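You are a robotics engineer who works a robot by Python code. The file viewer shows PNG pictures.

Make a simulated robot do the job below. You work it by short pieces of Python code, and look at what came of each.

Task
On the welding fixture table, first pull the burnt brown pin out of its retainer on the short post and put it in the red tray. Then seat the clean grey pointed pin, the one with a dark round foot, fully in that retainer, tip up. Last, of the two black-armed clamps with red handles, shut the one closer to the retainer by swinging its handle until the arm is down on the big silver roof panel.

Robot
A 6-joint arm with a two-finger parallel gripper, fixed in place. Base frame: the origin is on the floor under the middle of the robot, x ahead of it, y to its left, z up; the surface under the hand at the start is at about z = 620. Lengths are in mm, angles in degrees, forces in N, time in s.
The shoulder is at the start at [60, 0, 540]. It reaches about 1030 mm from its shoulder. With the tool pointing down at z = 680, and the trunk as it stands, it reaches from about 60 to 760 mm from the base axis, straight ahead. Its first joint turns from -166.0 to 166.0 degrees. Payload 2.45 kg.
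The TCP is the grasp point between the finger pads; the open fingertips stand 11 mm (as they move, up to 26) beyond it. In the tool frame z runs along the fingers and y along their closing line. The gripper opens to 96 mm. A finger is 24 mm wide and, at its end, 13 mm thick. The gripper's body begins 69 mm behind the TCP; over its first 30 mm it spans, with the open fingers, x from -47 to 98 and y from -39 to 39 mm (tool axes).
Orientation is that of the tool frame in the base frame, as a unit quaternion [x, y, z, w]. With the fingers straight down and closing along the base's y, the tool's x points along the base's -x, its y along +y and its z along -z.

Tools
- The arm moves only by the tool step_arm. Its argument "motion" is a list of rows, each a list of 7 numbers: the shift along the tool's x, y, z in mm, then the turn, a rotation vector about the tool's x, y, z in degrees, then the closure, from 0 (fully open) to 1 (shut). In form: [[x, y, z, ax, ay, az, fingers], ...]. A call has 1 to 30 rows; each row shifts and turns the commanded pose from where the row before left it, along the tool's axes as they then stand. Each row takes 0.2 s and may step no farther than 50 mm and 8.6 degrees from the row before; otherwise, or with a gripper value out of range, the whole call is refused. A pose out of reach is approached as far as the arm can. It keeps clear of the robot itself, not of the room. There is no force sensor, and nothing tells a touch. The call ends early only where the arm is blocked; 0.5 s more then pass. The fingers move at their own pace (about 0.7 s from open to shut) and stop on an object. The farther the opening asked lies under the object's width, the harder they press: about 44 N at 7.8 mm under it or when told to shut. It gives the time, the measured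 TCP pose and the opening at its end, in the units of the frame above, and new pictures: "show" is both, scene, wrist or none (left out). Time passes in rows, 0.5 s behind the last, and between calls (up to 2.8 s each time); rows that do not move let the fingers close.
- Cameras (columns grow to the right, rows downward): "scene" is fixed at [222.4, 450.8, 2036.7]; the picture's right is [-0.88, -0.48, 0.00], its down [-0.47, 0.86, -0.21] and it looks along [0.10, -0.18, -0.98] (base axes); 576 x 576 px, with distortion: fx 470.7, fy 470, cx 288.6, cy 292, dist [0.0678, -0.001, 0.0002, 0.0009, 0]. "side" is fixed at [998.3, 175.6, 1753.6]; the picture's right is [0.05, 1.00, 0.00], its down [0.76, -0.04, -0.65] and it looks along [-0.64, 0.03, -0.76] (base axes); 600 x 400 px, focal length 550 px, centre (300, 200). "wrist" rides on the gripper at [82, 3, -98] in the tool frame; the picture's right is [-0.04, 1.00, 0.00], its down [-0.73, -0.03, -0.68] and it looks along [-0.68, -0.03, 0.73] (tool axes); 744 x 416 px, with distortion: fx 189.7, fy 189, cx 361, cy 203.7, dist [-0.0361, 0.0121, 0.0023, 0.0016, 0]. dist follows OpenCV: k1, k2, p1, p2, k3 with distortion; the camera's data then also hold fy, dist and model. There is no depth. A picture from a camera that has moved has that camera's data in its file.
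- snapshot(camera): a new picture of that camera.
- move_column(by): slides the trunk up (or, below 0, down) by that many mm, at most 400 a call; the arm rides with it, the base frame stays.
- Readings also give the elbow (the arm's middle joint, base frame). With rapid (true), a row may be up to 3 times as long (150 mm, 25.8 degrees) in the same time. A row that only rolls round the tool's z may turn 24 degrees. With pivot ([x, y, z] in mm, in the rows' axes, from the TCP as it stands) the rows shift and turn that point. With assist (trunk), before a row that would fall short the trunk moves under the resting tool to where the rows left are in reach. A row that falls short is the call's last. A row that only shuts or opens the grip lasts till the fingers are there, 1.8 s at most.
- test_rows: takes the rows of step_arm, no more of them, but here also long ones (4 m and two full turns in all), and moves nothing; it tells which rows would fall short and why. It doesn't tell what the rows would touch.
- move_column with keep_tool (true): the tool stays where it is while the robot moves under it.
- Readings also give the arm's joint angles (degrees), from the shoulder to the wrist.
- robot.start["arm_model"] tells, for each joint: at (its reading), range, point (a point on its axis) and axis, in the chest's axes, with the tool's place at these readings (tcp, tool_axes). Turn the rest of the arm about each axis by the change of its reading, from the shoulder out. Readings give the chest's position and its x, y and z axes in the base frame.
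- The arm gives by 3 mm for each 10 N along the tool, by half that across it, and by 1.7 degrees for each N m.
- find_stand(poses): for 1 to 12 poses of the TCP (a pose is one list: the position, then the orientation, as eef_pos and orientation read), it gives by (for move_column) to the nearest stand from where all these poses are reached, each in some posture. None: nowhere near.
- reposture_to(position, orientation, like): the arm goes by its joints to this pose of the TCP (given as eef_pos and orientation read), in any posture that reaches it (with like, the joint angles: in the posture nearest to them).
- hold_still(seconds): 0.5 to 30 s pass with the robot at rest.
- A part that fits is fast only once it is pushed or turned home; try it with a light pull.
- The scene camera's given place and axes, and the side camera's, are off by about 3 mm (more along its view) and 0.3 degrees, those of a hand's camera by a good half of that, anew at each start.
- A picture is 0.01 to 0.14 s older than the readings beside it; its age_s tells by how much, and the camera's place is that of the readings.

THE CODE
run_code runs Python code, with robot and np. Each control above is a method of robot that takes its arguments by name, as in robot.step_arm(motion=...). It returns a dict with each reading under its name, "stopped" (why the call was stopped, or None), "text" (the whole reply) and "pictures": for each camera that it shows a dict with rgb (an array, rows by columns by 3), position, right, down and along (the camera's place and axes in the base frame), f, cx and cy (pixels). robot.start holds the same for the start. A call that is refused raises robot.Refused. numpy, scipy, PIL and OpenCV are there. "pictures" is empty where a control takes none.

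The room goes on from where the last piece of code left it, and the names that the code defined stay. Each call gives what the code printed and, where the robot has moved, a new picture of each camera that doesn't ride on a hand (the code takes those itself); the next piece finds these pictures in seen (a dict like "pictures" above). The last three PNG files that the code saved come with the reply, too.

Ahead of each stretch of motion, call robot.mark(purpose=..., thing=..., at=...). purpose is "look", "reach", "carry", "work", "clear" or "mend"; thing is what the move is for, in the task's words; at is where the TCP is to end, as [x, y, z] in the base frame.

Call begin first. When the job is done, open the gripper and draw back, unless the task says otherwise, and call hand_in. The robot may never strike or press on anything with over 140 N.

Request:
begin()

```text
The code runs in /workdir/runs/start0.
time: 0.0
eef_pos: [487.0, 53.2, 848.4]
orientation: [0.0, 1.0, 0.0, 0.0]
gripper_width: 95.9
joint angles: [-7.2, 2.9, 0.0, 75.6, 0.0, 101.5, 7.2]
elbow: [120.3, 10.3, 953.7]
trunk travel left (down, up): [-75.0, 75.0]
chest position: [-0.5, 0.0, 539.4]
chest axes: [[1.0, 0.0, 0.0], [0.0, 1.0, -0.0001], [0.0, 0.0001, 1.0]]
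at 0 s; pictures: scene, side
```

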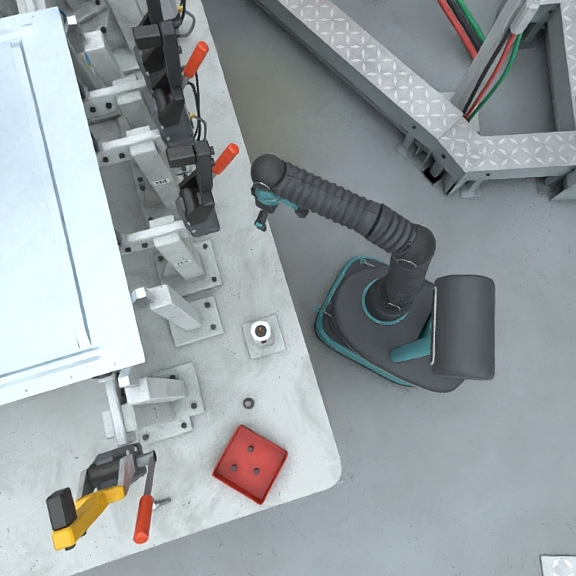

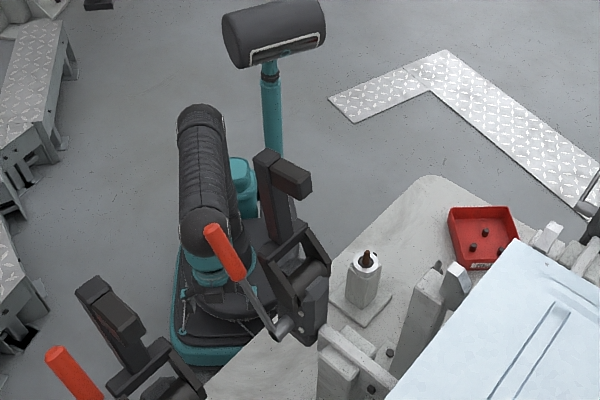

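```python
from PIL import Image
import cv2, json
print({k:(v if k!='pictures' else None) for k,v in robot.start.items()})
S={}
for c in ['scene','side','wrist']:
    r=robot.snapshot(camera=c)
    p=r['pictures'][c]
    S[c]=p
    print(c,{k:v for k,v in p.items() if k!='rgb'})
def save(name,rgb,box=None,k=1):
    im=Image.fromarray(rgb)
    if box: im=im.crop(box)
    im=im.resize((int(im.width*k),int(im.height*k)),Image.BICUBIC)
    im.save(name)
save('a.png',S['scene']['rgb'],(180,290,330,520),5)
save('b.png',S['side']['rgb'],(300,160,560,360),4)
save('c.png',S['wrist']['rgb'],None,2)
```

```text
{'stopped': None, 'text': 'time: 0.0\neef_pos: [487.0, 53.2, 848.4]\norientation: [0.0, 1.0, 0.0, 0.0]\ngripper_width: 95.9\njoint angles: [-7.2, 2.9, 0.0, 75.6, 0.0, 101.5, 7.2]\nelbow: [120.3, 10.3, 953.7]\ntrunk travel left (down, up): [-75.0, 75.0]\nchest position: [-0.5, 0.0, 539.4]\nchest axes: [[1.0, 0.0, 0.0], [0.0, 1.0, -0.0001], [0.0, 0.0001, 1.0]]', 'time': 0.0, 'eef_pos': [487.0, 53.2, 848.4], 'orientation': [0.0, 1.0, 0.0, 0.0], 'gripper_width': 95.9, 'joint angles': [-7.2, 2.9, 0.0, 75.6, 0.0, 101.5, 7.2], 'elbow': [120.3, 10.3, 953.7], 'trunk travel left (down, up)': [-75.0, 75.0], 'chest position': [-0.5, 0.0, 539.4], 'chest axes': [[1.0, 0.0, 0.0], [0.0, 1.0, -0.0001], [0.0, 0.0001, 1.0]], 'pictures': None, 'arm_model': {'at': [-7.18, 2.92, 0.0, 75.57, 0.0, 101.52, 7.19], 'range': [[-164.0, 164.0], [-84.0, 118.0], [0.0, 0.0], [2.0, 147.0], [-164.0, 164.0], [-115.0, 115.0], [-172.0, 172.0]], 'point': [[60.0, 0.0, -174.9], [60.0, -0.1, 0.1], [66.3, 0.7, 124.7], [120.7, 7.6, 413.5], [232.2, 21.6, 477.3], [486.0, 53.6, 529.4], [486.0, 53.6, 459.4]], 'axis': [[0.0, 0.0001, -1.0], [-0.1251, 0.9921, 0.0001], [0.0, 0.0, 0.0], [-0.1251, 0.9921, 0.0001], [0.9722, 0.1225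, 0.1997], [-0.1251, 0.9921, 0.0], [0.0, 0.0001, -1.0]], 'slides': [False, False, False, False, False, False, False], 'tcp': [486.0, 53.6, 307.8], 'tool_axes': [[-1.0, 0.0001, 0.0], [0.0001, 1.0, 0.0001], [0.0, 0.0001, -1.0]]}}
scene {'position': array([ 222.4,  450.8, 2036.7]), 'right': array([-0.8774, -0.4798,  0.    ]), 'down': array([-0.4693,  0.8583, -0.2077]), 'along': array([ 0.0996, -0.1822, -0.9782]), 'f': 470.7, 'cx': 288.6, 'cy': 292.0, 'fy': 470.0, 'dist': array([ 0.0678, -0.001 ,  0.0002,  0.0009,  0.    ]), 'model': 'radial', 'age_s': 0.135}
side {'position': array([ 998.3,  175.6, 1753.6]), 'right': array([0.0482, 0.9988, 0.    ]), 'down': array([ 0.7633, -0.0369, -0.645 ]), 'along': array([-0.6443,  0.0311, -0.7642]), 'f': 549.5, 'cx': 300.0, 'cy': 200.0, 'age_s': 0.116}
wrist {'position': array([405.2,  56.5, 945.3]), 'right': array([ 3.960e-02,  9.992e-01, -5.000e-04]), 'down': array([ 0.7344, -0.0288,  0.678 ]), 'along': array([ 0.6775, -0.0271, -0.735 ]), 'f': 189.7, 'cx': 361.0, 'cy': 203.7, 'fy': 189.0, 'dist': array([-0.0361,  0.0121,  0.0023,  0.0016,  0.    ]), 'model': 'radial', 'age_s': 0.129}
at 0 s; pictures: a.png, b.png, c.png
```

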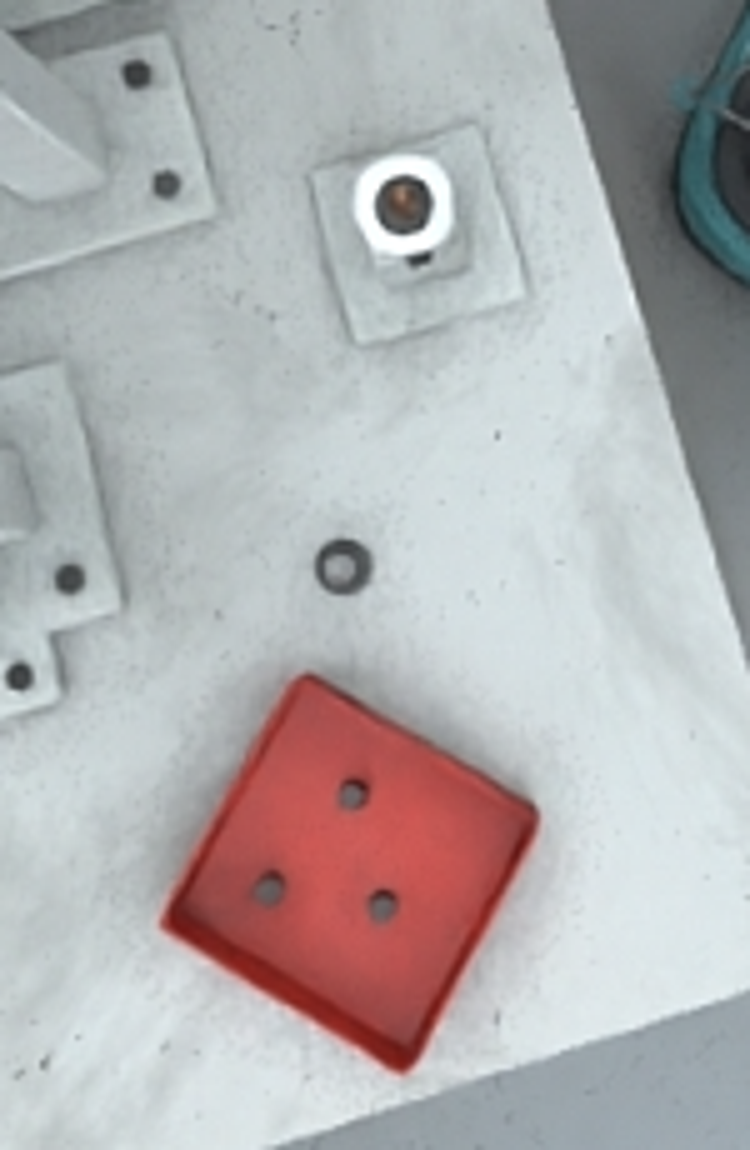

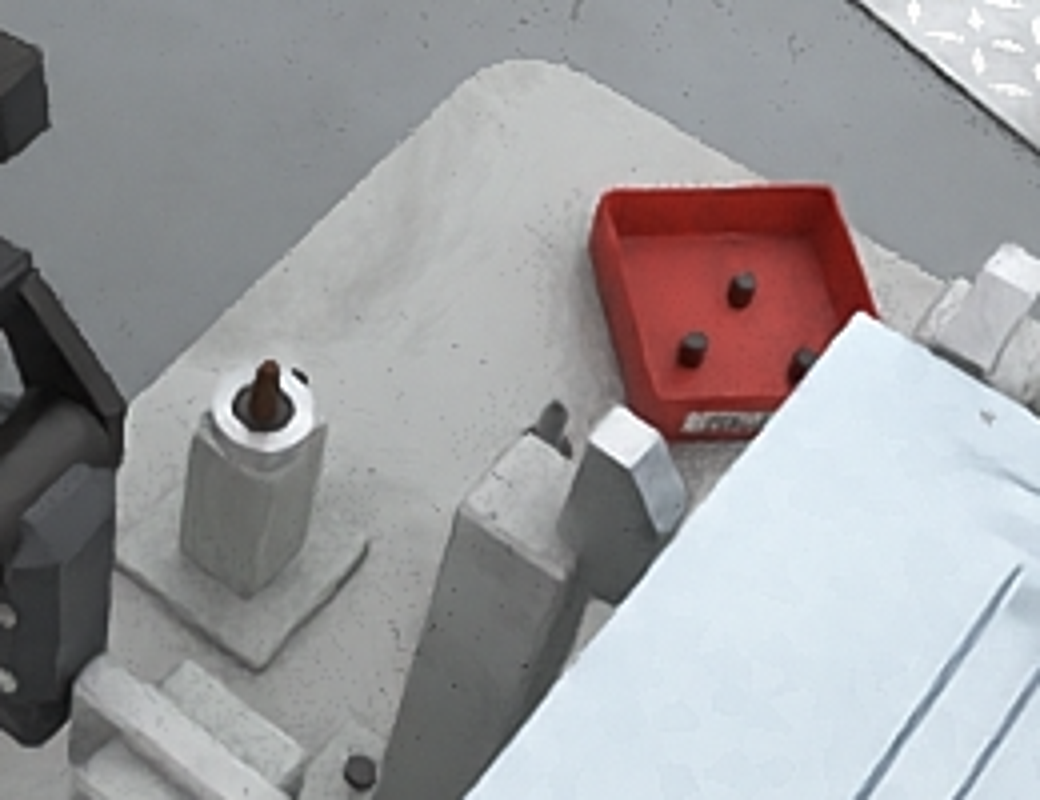

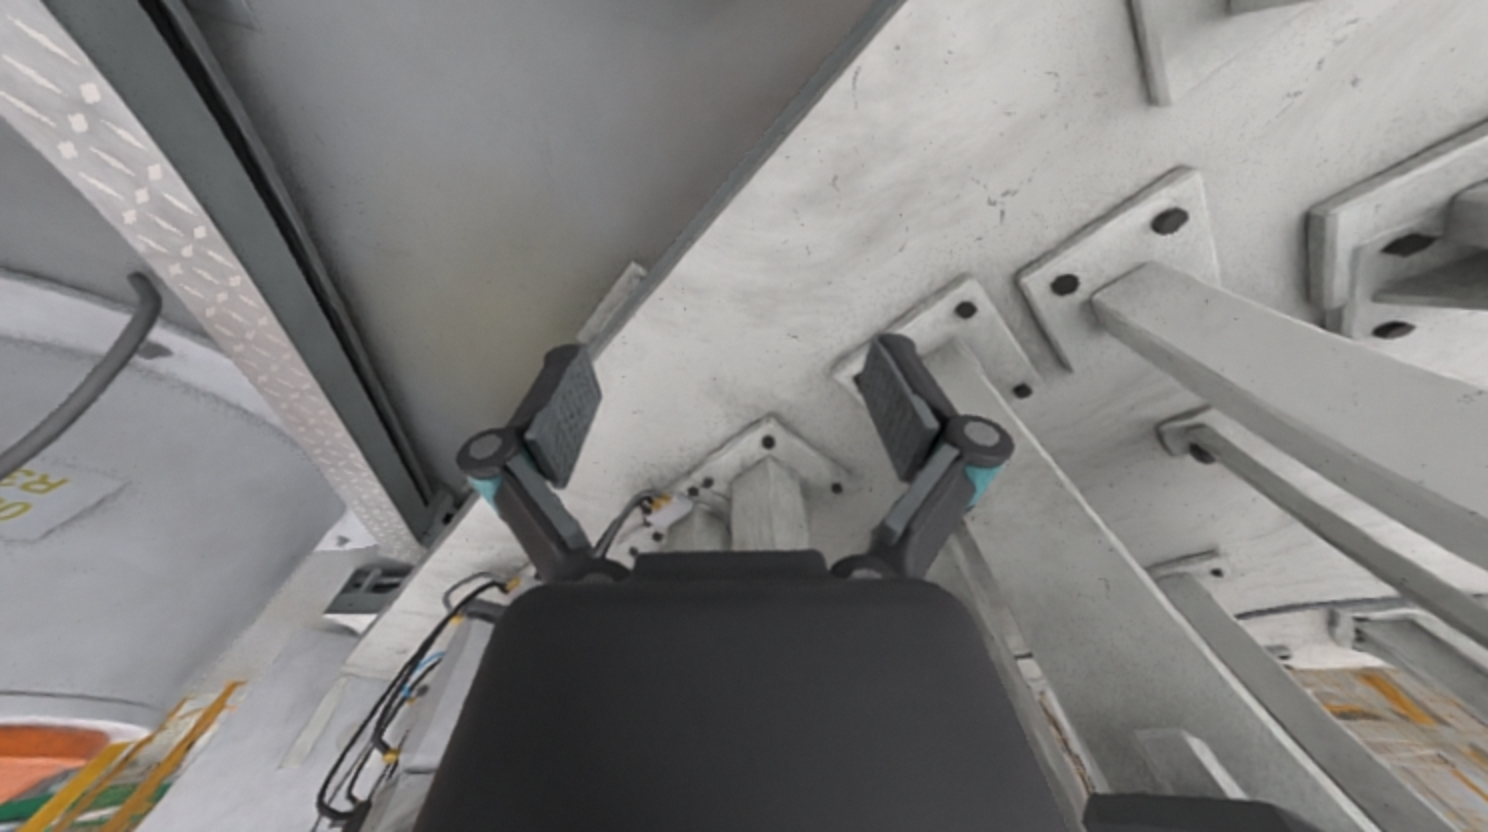

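```python
from scipy.spatial.transform import Rotation as Rot
np.set_printoptions(precision=2,suppress=True,linewidth=150)
def KD(p):
    K=np.array([[p['f'],0,p['cx']],[0,p.get('fy',p['f']),p['cy']],[0,0,1.]])
    d=np.array(p.get('dist',np.zeros(5)),float)
    return K,d
def RC(p):
    M=np.array([p['right'],p['down'],p['along']],float)
    U,_,Vt=np.linalg.svd(M); return U@Vt
def ray(p,uv):
    K,d=KD(p)
    n=cv2.undistortPointsIter(np.array([[uv]],float),K,d,None,None,(3,100,1e-9))[0,0]
    v=RC(p).T@np.array([n[0],n[1],1.]); return np.array(p['position'],float),v/np.linalg.norm(v)
def proj(p,X):
    K,d=KD(p)
    X=np.atleast_2d(np.array(X,float))
    Y=(X-p['position'])@RC(p).T
    return cv2.projectPoints(Y.reshape(-1,1,3),np.zeros(3),np.zeros(3),K,d)[0].reshape(-1,2).squeeze()
def tri(*obs):
    A=np.zeros((3,3));b=np.zeros(3);rs=[]
    for p,uv in obs:
        o,v=ray(p,uv);M=np.eye(3)-np.outer(v,v);A+=M;b+=M@o;rs.append((o,M))
    X=np.linalg.solve(A,b)
    return X,[round(float(np.linalg.norm(M@(X-o))),1) for o,M in rs]
def atz(p,uv,z):
    o,v=ray(p,uv);return o+v*(z-o[2])/v[2]
def un(box,k,u,v): return (box[0]+(u+.5)/k-.5,box[1]+(v+.5)/k-.5)
A=lambda u,v:(S['scene'],un((180,290),5,u,v))
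B=lambda u,v:(S['side'],un((300,160),4,u,v))
print('brown tip',tri(A(402,200),B(269,364)))
print('ret top',tri(A(404,205),B(263,408)))
print('grey tip',tri(A(341,571),B(557,404)))
print('tray c1',tri(A(306,677),B(655,405)))
print('tray c2',tri(A(538,812),B(603,190)))
print('tray c3',tri(A(408,1070),B(833,187)))
print('tray pins',tri(A(352,796),B(694,341)),tri(A(382,907),B(742,281)),tri(A(268,889),B(806,357)))
print('plate',tri(A(357,344),B(368,540)),tri(A(311,173),B(258,664)))
save('a.png',S['scene']['rgb'],(100,0,300,260),5)
save('b.png',S['side']['rgb'],(170,130,370,400),4.5)
save('c.png',S['side']['rgb'],(20,240,240,400),5)
```

```text
brown tip (array([361.63, 345.69, 829.17]), [2.7, 2.7])
ret top (array([363.82, 345.03, 792.62]), [2.1, 2.1])
grey tip (array([305.61, 530.78, 696.65]), [1.7, 1.7])
tray c1 (array([296.27, 592.25, 678.06]), [0.4, 0.4])
tray c2 (array([150.77, 590.15, 699.58]), [0.2, 0.2])
tray c3 (array([149.63, 736.23, 692.77]), [1.0, 1.0])
tray pins (array([242.55, 634.32, 663.73]), [1.4, 1.4]) (array([199.58, 675.56, 664.51]), [1.8, 1.8]) (array([259.08, 697.56, 666.14]), [1.2, 1.2])
plate (array([363.92, 417.78, 652.69]), [1.7, 1.7]) (array([437.92, 344.42, 652.46]), [0.7, 0.7])
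at 0 s; pictures: a.png, b.png, c.png
```

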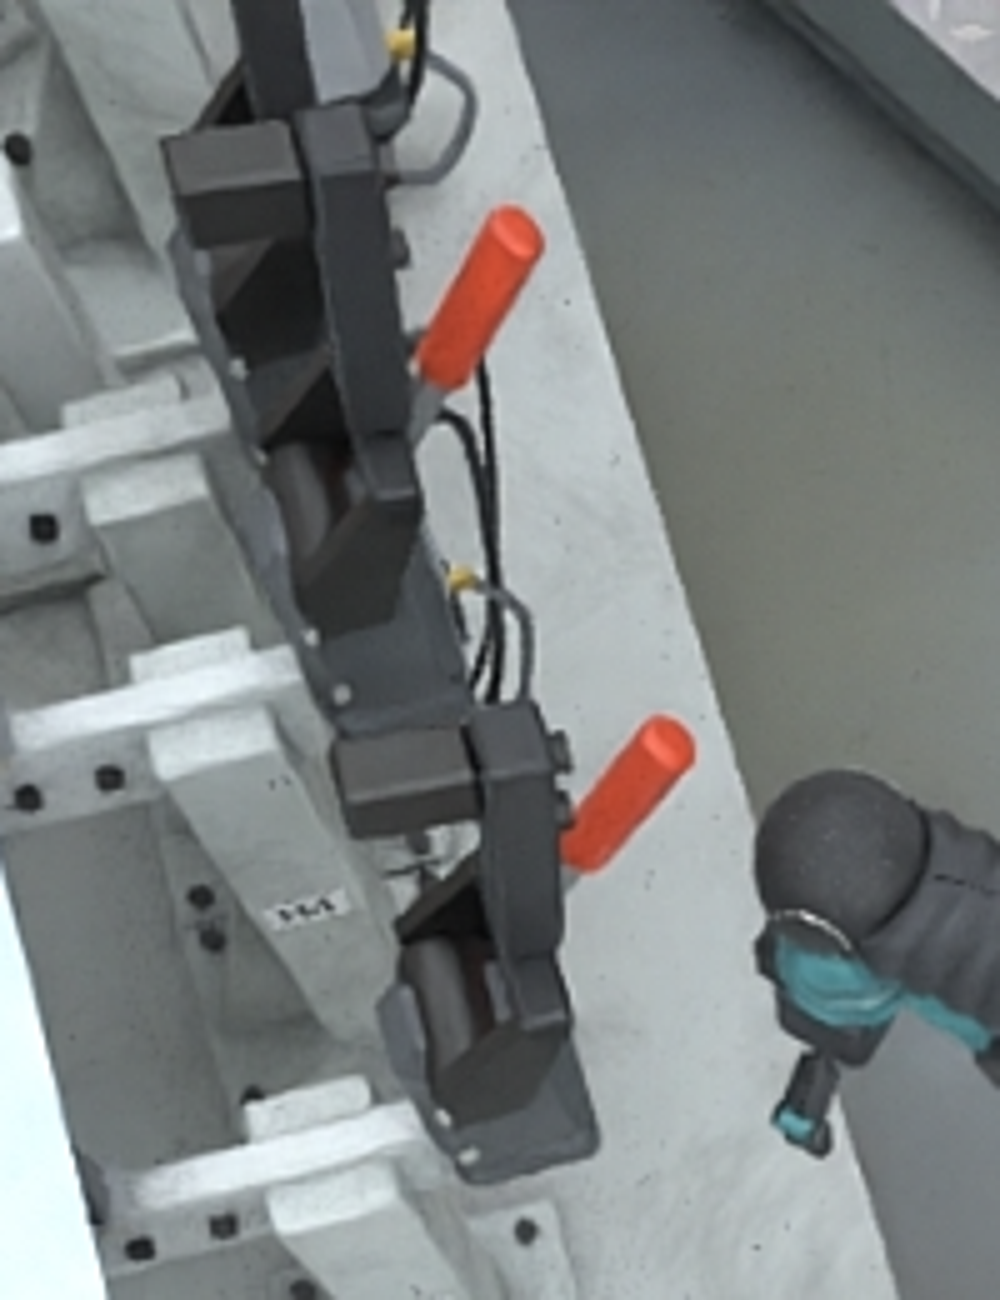

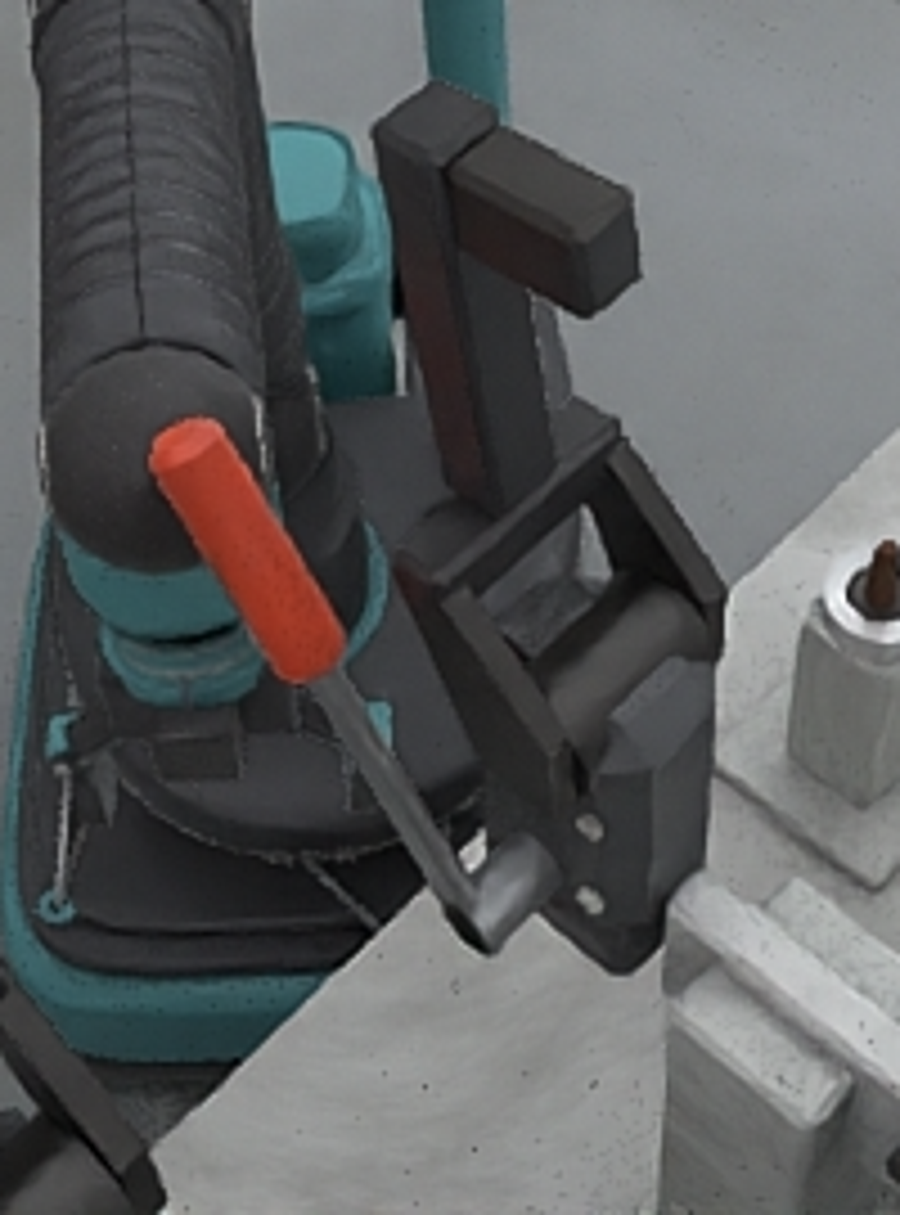

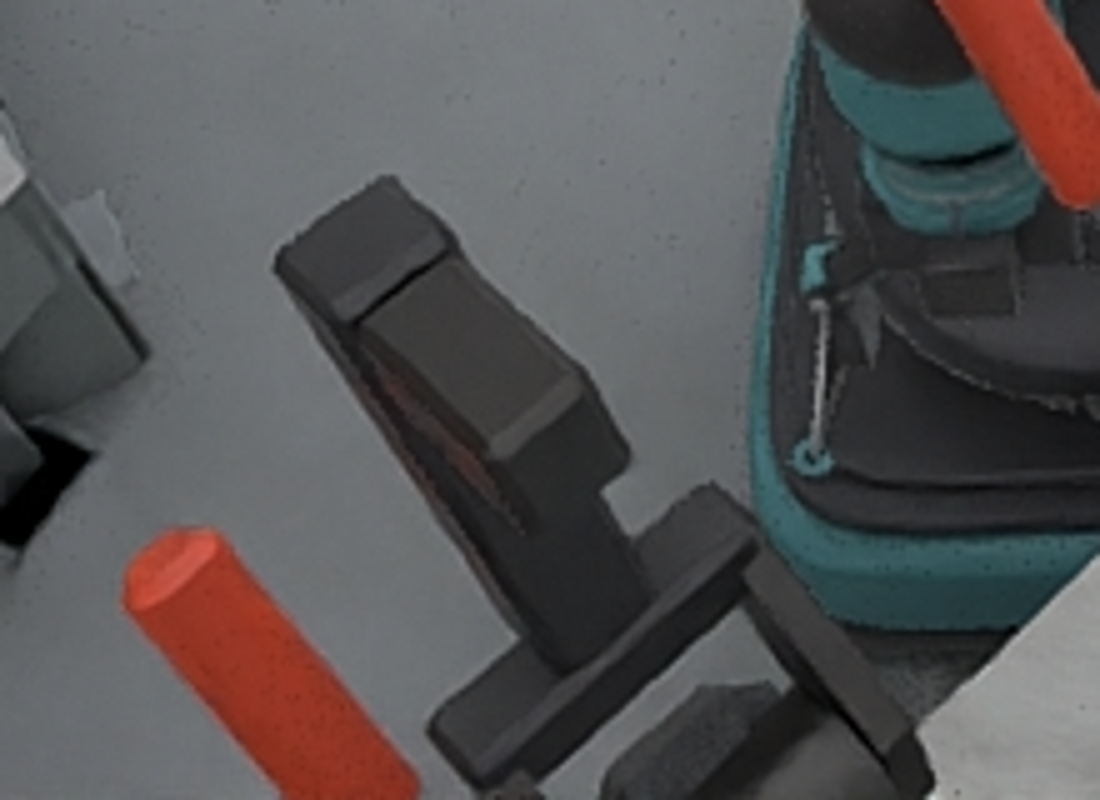

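```python
A2=lambda u,v:(S['scene'],un((100,0),5,u,v))
B2=lambda u,v:(S['side'],un((170,130),4.5,u,v))
C2=lambda u,v:(S['side'],un((20,240),5,u,v))
print('handle top',tri(A2(668,741),B2(186,442)))
print('handle red bottom',tri(A2(582,850),B2(310,660)))
print('handle2 top',tri(A2(516,233),C2(175,567)))
print('arm top',tri(A2(508,738),B2(436,122)))
print('pad end top',tri(A2(340,775),B2(603,215)))
print('arm2 top',tri(A2(335,138),C2(365,250)))
print('pad2 end top',tri(A2(170,168),C2(537,412)))
print('crossbar end near',tri(A2(541,1005),B2(592,420)))
a=lambda u,v:(S['scene'],(u,v)); b=lambda u,v:(S['side'],(u,v))
print('panel corner',tri(a(144.5,363),b(515,238)))
save('a.png',S['scene']['rgb'],(80,130,300,460),4)
save('b.png',S['side']['rgb'],(240,220,600,400),4)
save('c.png',S['scene']['rgb'],(20,400,220,576),5)
```

```text
handle top (array([ 549.56,   80.7 , 1169.25]), [2.4, 2.4])
handle red bottom (array([ 582.74,  112.5 , 1099.4 ]), [2.8, 2.8])
handle2 top (array([ 718.08,  -85.84, 1168.72]), [1.9, 1.9])
arm top (array([ 548.62,  160.88, 1298.8 ]), [2.6, 2.6])
pad end top (array([ 588.17,  201.97, 1304.38]), [2.7, 2.7])
arm2 top (array([ 717.94,   -6.27, 1299.27]), [1.9, 1.9])
pad2 end top (array([ 757.43,   34.77, 1305.35]), [3.1, 3.1])
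crossbar end near (array([ 540.11,  200.65, 1160.86]), [1.4, 1.4])
panel corner (array([ 507.76,  537.85, 1059.85]), [2.5, 2.5])
at 0 s; pictures: a.png, b.png, c.png
```

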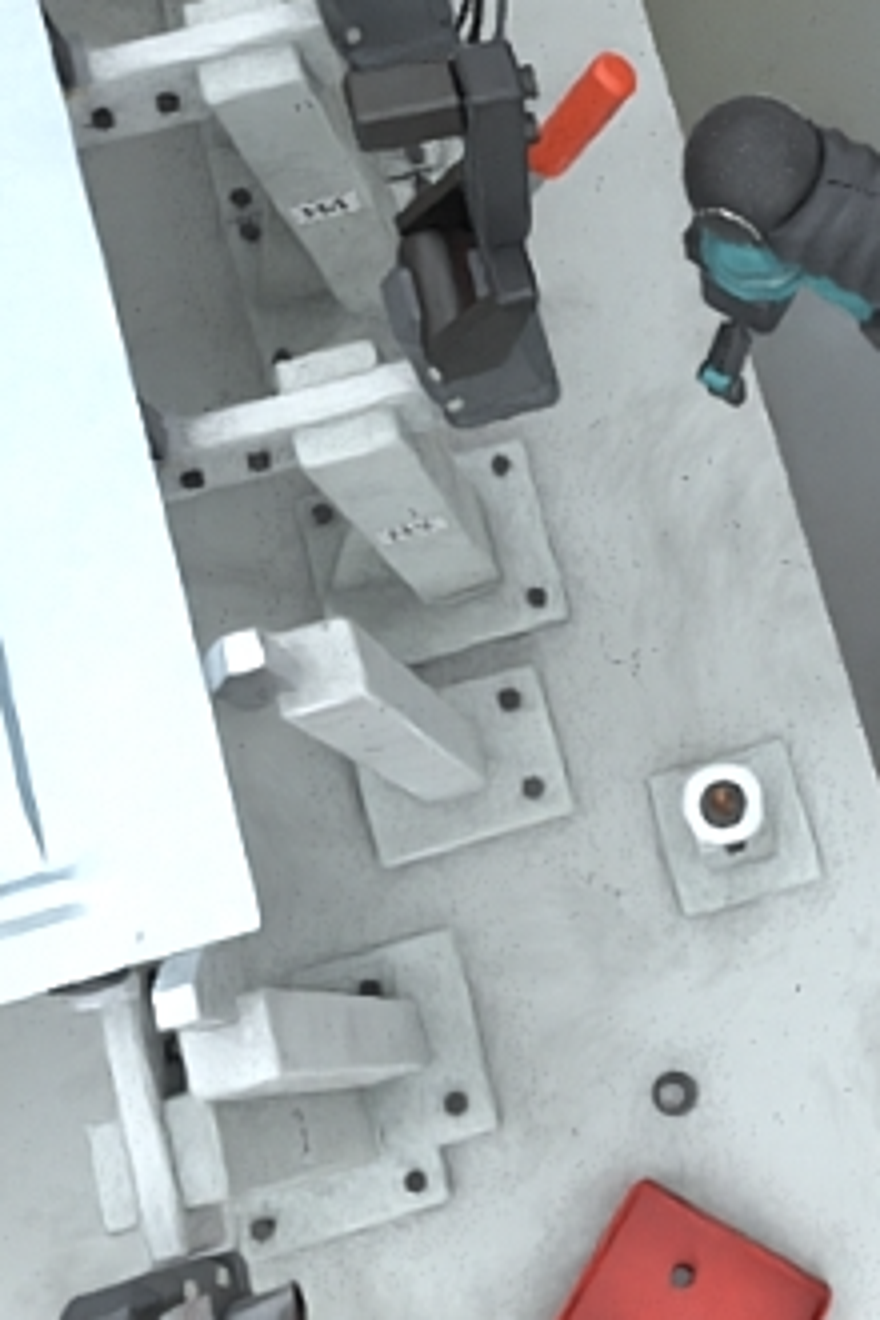

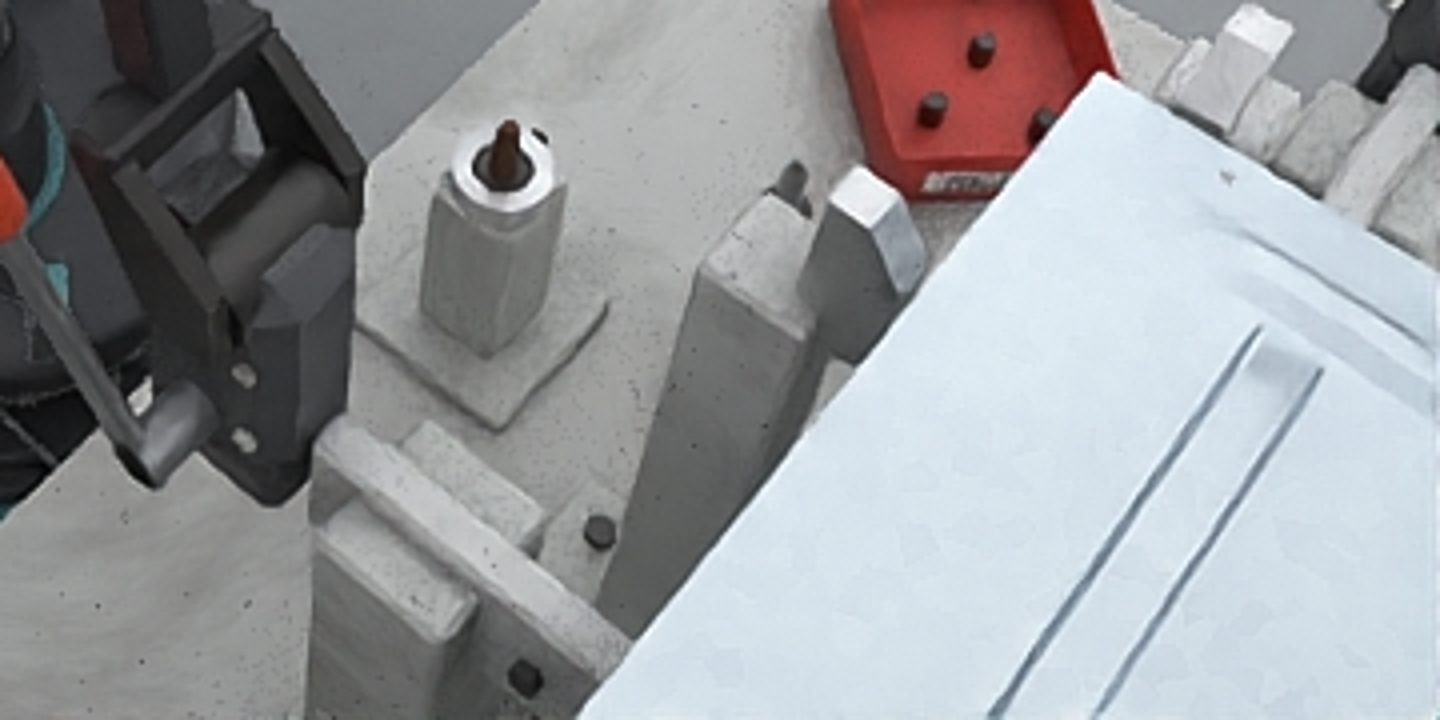

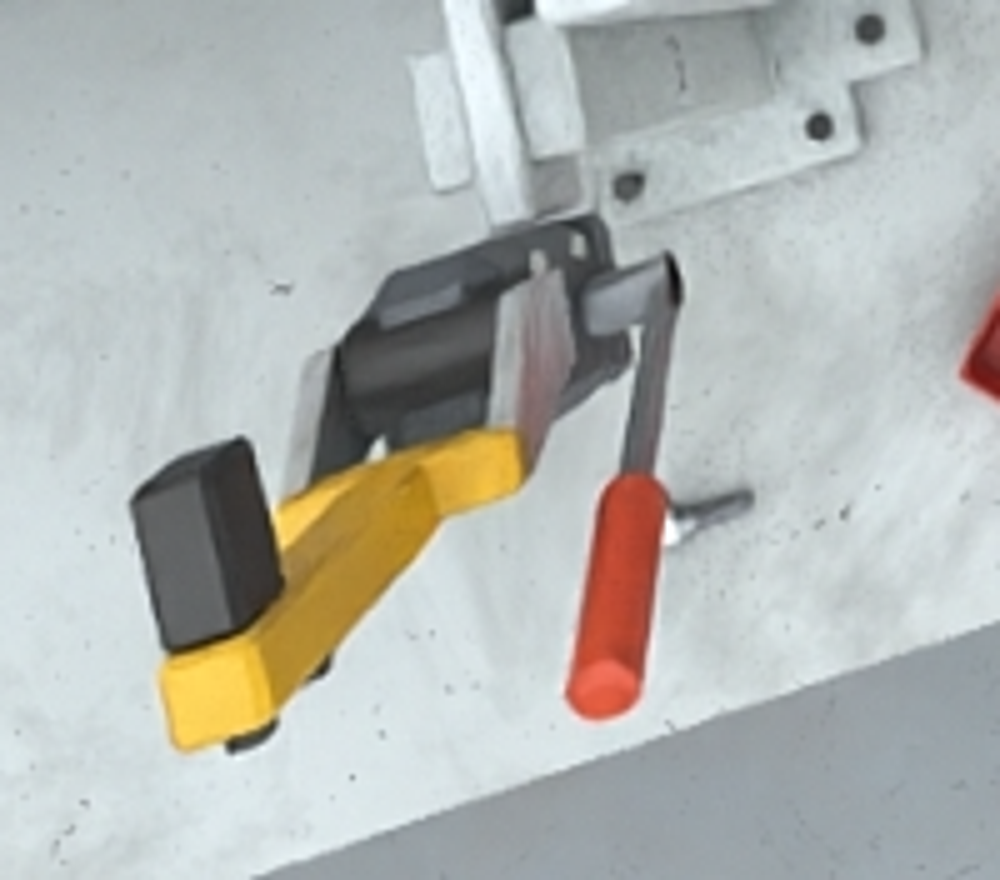

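```python
from scipy.spatial.transform import Slerp
from scipy.interpolate import CubicSpline
R0=Rot.from_quat([0,1,0,0])
def Ry(psi): return Rot.from_euler('z',psi,degrees=True)*R0
cmd={'p':np.array(robot.start['eef_pos'],float),'R':Rot.from_quat(robot.start['orientation']),'g':0.0}
def gw(w): return float(np.clip(1-w/96.,0,1))
def rows_from(poses,start=None):
    p,R=(cmd['p'],cmd['R']) if start is None else start
    rows=[]
    for q,Q,g in poses:
        rows.append([*map(float,R.inv().apply(np.array(q)-p)),*map(float,np.degrees((R.inv()*Q).as_rotvec())),float(g)])
        p,R=np.array(q,float),Q
    return rows
def path(pts,R=None,g=None,v=40,w=7,n=None,ease=True,gspan=(0,1),rspan=(0,1)):
    """smooth path from the commanded pose through pts"""
    P=np.array([cmd['p']]+[np.array(x,float) for x in pts])
    R=cmd['R'] if R is None else R; g=cmd['g'] if g is None else g
    d=np.r_[0,np.cumsum(np.maximum(np.linalg.norm(np.diff(P,axis=0),axis=1),1e-6))]
    cs=CubicSpline(d/d[-1],P,bc_type='natural')
    uu=np.linspace(0,1,400);L=np.r_[0,np.cumsum(np.linalg.norm(np.diff(cs(uu),axis=0),axis=1)+1e-9)]
    ang=np.degrees((cmd['R'].inv()*R).magnitude())
    if n is None: n=int(np.ceil(max(L[-1]/v,ang/w/(rspan[1]-rspan[0]),1)))+(2 if ease else 0)
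    sp=np.ones(n)
    if ease and n>=5: sp[0]=.35;sp[1]=.75;sp[-1]=.3;sp[-2]=.7
    elif ease and n>=3: sp[0]=.6;sp[-1]=.5
    s=np.cumsum(sp)/sp.sum()
    sl=Slerp([0,1],Rot.concatenate([cmd['R'],R]))
    f=lambda x,sp_:float(np.clip((x-sp_[0])/(sp_[1]-sp_[0]),0,1))
    return [(cs(np.interp(x*L[-1],L,uu)),sl(f(x,rspan)),cmd['g']+(g-cmd['g'])*f(x,gspan)) for x in s]
W=[]
def go(poses,show='wrist',**kw):
    global last
    r=robot.step_arm(motion=rows_from(poses),show=show,**kw)
    cmd['p'],cmd['R'],cmd['g']=np.array(poses[-1][0],float),poses[-1][1],poses[-1][2]
    last=r
    e=np.degrees((Rot.from_quat(r['orientation'])*cmd['R'].inv()).as_rotvec())
    print('t',r['time'],'pos',r['eef_pos'],'err',np.array(r['eef_pos'])-cmd['p'],'rot err',e,'w',r['gripper_width'],'stopped',r['stopped'],'q',r['joint angles'],'chest',r['chest position'])
    return r
def wsnap():
    r=robot.snapshot(camera='wrist');p=r['pictures']['wrist']
    p['eef']=np.array(r.get('eef_pos',last['eef_pos']));p['quat']=np.array(r.get('orientation',last['orientation']));W.append(p);return p
def test(poses): print(robot.test_rows(motion=rows_from(poses))['text'])
YAW=50
ps=path([(415,190,880),(362,345,885)],Ry(YAW),gw(56))
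test(ps)
print(robot.find_stand(poses=[[362,345,820,*Ry(YAW).as_quat()],[305,531,680,*Ry(YAW).as_quat()],[188,627,685,*Ry(YAW).as_quat()],[188,627,780,*Ry(YAW).as_quat()]])['text'])
robot.mark(purpose='reach',thing='burnt brown pin',at=[362,345,822])
r=go(ps)
p=wsnap()
save('a.png',p['rgb'],None,2)
save('b.png',p['rgb'],(290,70,440,230),6)
```

```text
every row is in reach
by: None
t 3.1 pos [360.2, 346.7, 883.3] err [-1.8  1.7 -1.7] rot err [-0.21 -0.1  -0.1 ] w 59.8 stopped None q [-49.1, 9.4, 0.0, 61.9, -0.2, 108.7, -0.8] chest [-0.5, 0.0, 539.4]
at 3 s; pictures: scene, side, a.png, b.png
```

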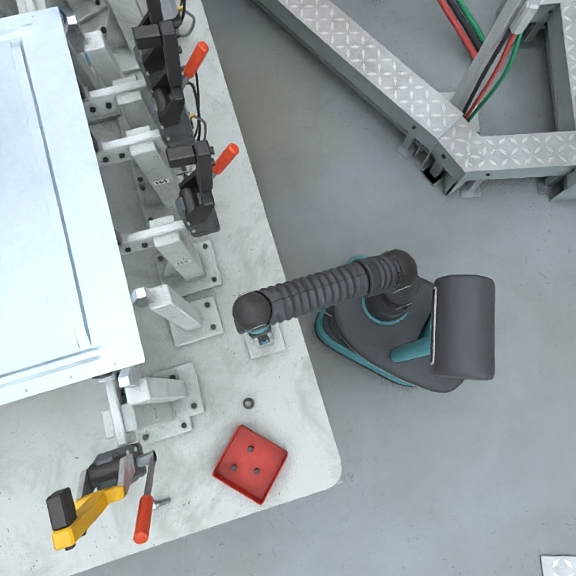

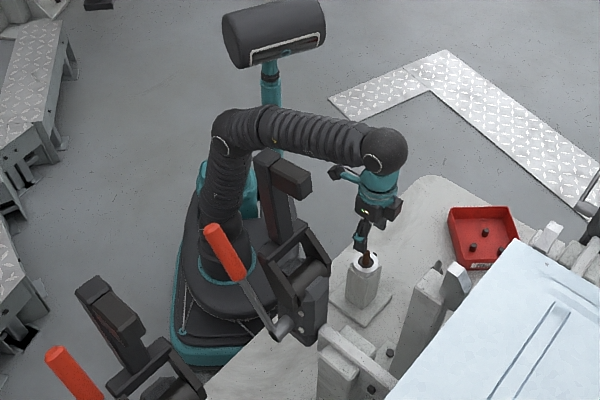

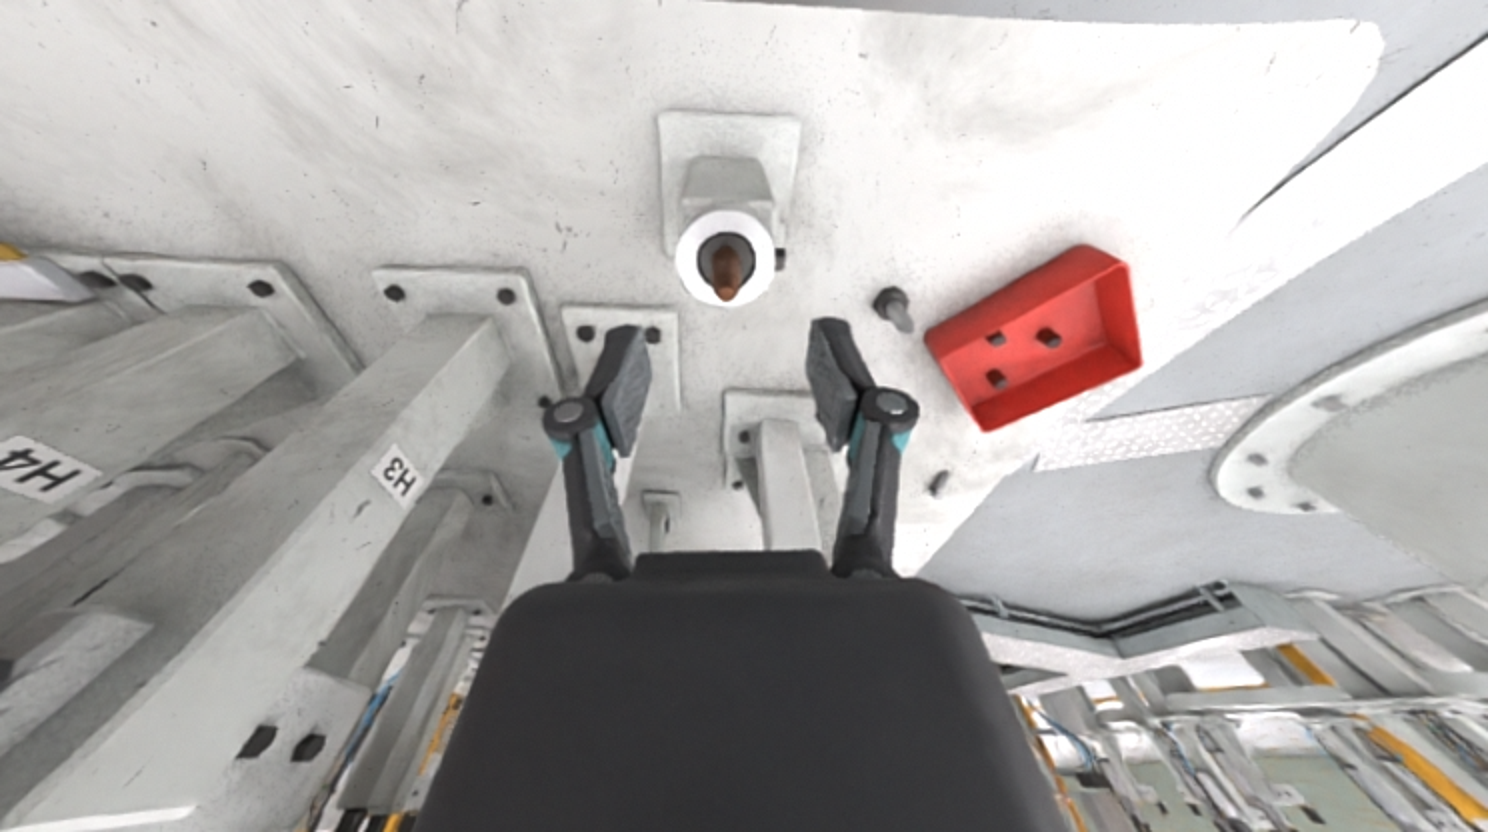

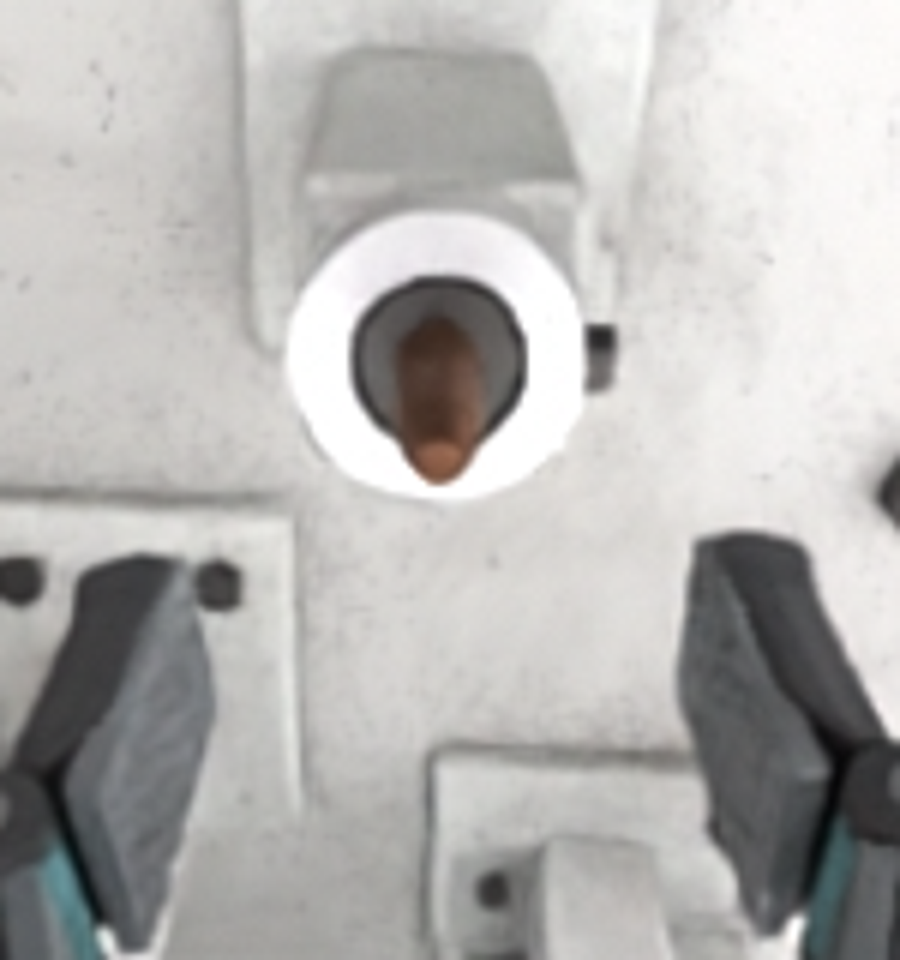

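```python
r=robot.snapshot(camera='wrist');print(r['text'])
p=wsnap(); print({k:v for k,v in p.items() if k!='rgb'})
print(W[0]['position'],W[0]['eef'])
Wb=lambda u,v:(W[0],un((290,70),6,u,v))
Wa=lambda u,v:(W[0],un((0,0),2,u,v))
print('ret',tri(Wb(440,358),B(263,408)),tri(Wb(440,358),A(404,205)),tri(Wb(440,358),A(404,205),B(263,408)))
print('tip',tri(Wb(439,460),B(269,364)),tri(Wb(439,460),A(402,200)),tri(Wb(439,460),A(402,200),B(269,364)))
for pos,yaw in [([188,627,685],50),([188,627,780],50),([188,627,740],50),([188,627,740],75),([305,531,680],50),([305,531,850],50),([362,345,820],50)]:
    print(pos,yaw,robot.find_stand(poses=[[*pos,*Ry(yaw).as_quat()]])['text'])
save('a.png',p['rgb'],(420,110,590,230),7)
save('b.png',p['rgb'],(333,100,393,160),16)
```

```text
taken
{'position': array([306.1, 285.4, 980.4]), 'right': array([-0.74,  0.68, -0.  ]), 'down': array([0.49, 0.54, 0.68]), 'along': array([ 0.46,  0.5 , -0.73]), 'f': 189.7, 'cx': 361.0, 'cy': 203.7, 'fy': 189.0, 'dist': array([-0.04,  0.01,  0.  ,  0.  ,  0.  ]), 'model': 'radial', 'age_s': 0.12, 'eef': array([360.2, 346.7, 883.3]), 'quat': array([-0.42,  0.91, -0.  ,  0.  ])}
[306.1 285.4 980.4] [360.2 346.7 883.3]
ret (array([356.59, 343.9 , 782.33]), [1.0, 1.0]) (array([363.98, 346.17, 767.15]), [3.6, 3.6]) (array([360.09, 344.43, 784.64]), [4.3, 5.6, 1.9])
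tip (array([356.59, 343.37, 822.74]), [0.9, 0.9]) (array([363.28, 347.23, 807.53]), [1.8, 1.8]) (array([359.14, 344.89, 822.93]), [3.2, 5.0, 2.4])
[188, 627, 685] 50 by: 0.0
[188, 627, 780] 50 by: None
[188, 627, 740] 50 by: None
[188, 627, 740] 75 by: None
[305, 531, 680] 50 by: 0.0
[305, 531, 850] 50 by: None
[362, 345, 820] 50 by: 0.0
at 3 s; pictures: scene, side, a.png, b.png
```

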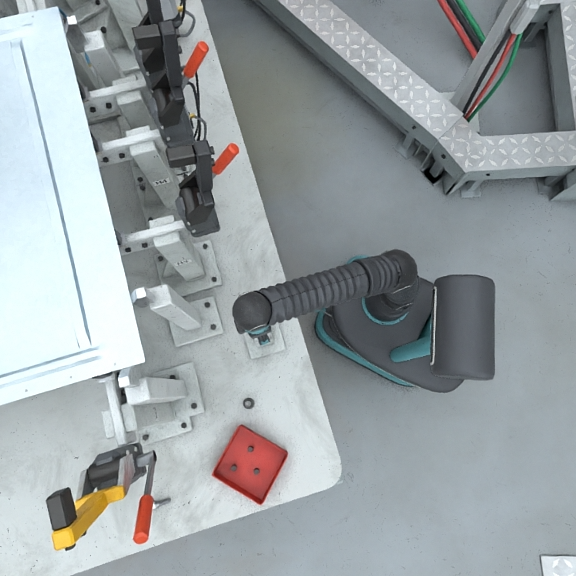

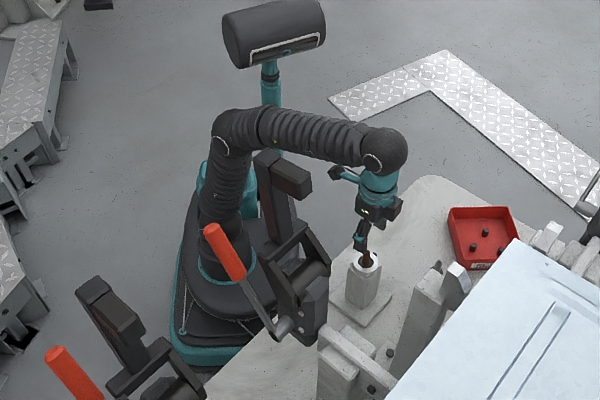

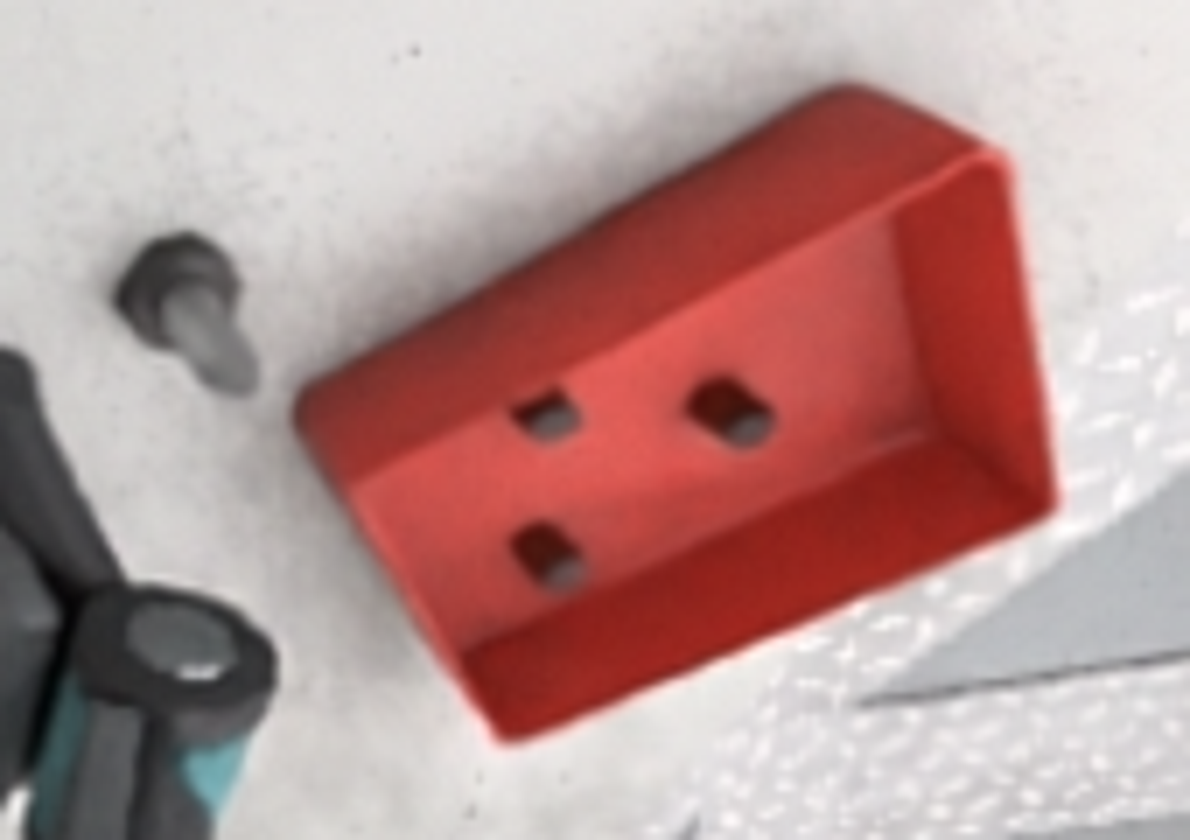

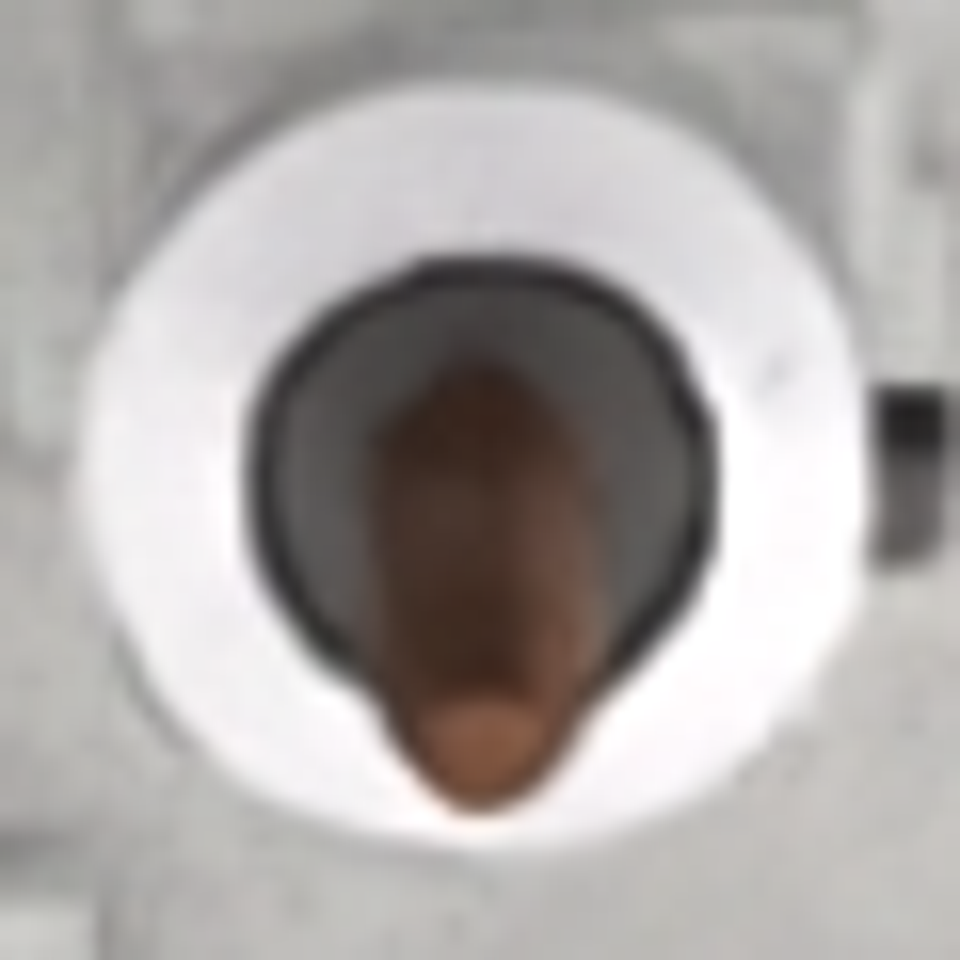

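```python
for pos,yaw in [([188,627,780],50),([188,627,740],50),([188,627,700],50),([305,531,850],50),([305,531,760],50)]:
    print(pos,yaw); test([(np.array(pos),Ry(yaw),0.5)])
save('a.png',S['wrist']['rgb'],(400,0,744,220),4)
save('b.png',W[1]['rgb'],(100,30,420,230),4)
save('c.png',S['scene']['rgb'],(140,220,300,460),5)
```

```text
[188, 627, 780] 50
every row is in reach
[188, 627, 740] 50
every row is in reach
[188, 627, 700] 50
every row is in reach
[305, 531, 850] 50
every row is in reach
[305, 531, 760] 50
every row is in reach
at 3 s; pictures: scene, side, a.png, b.png, c.png
```

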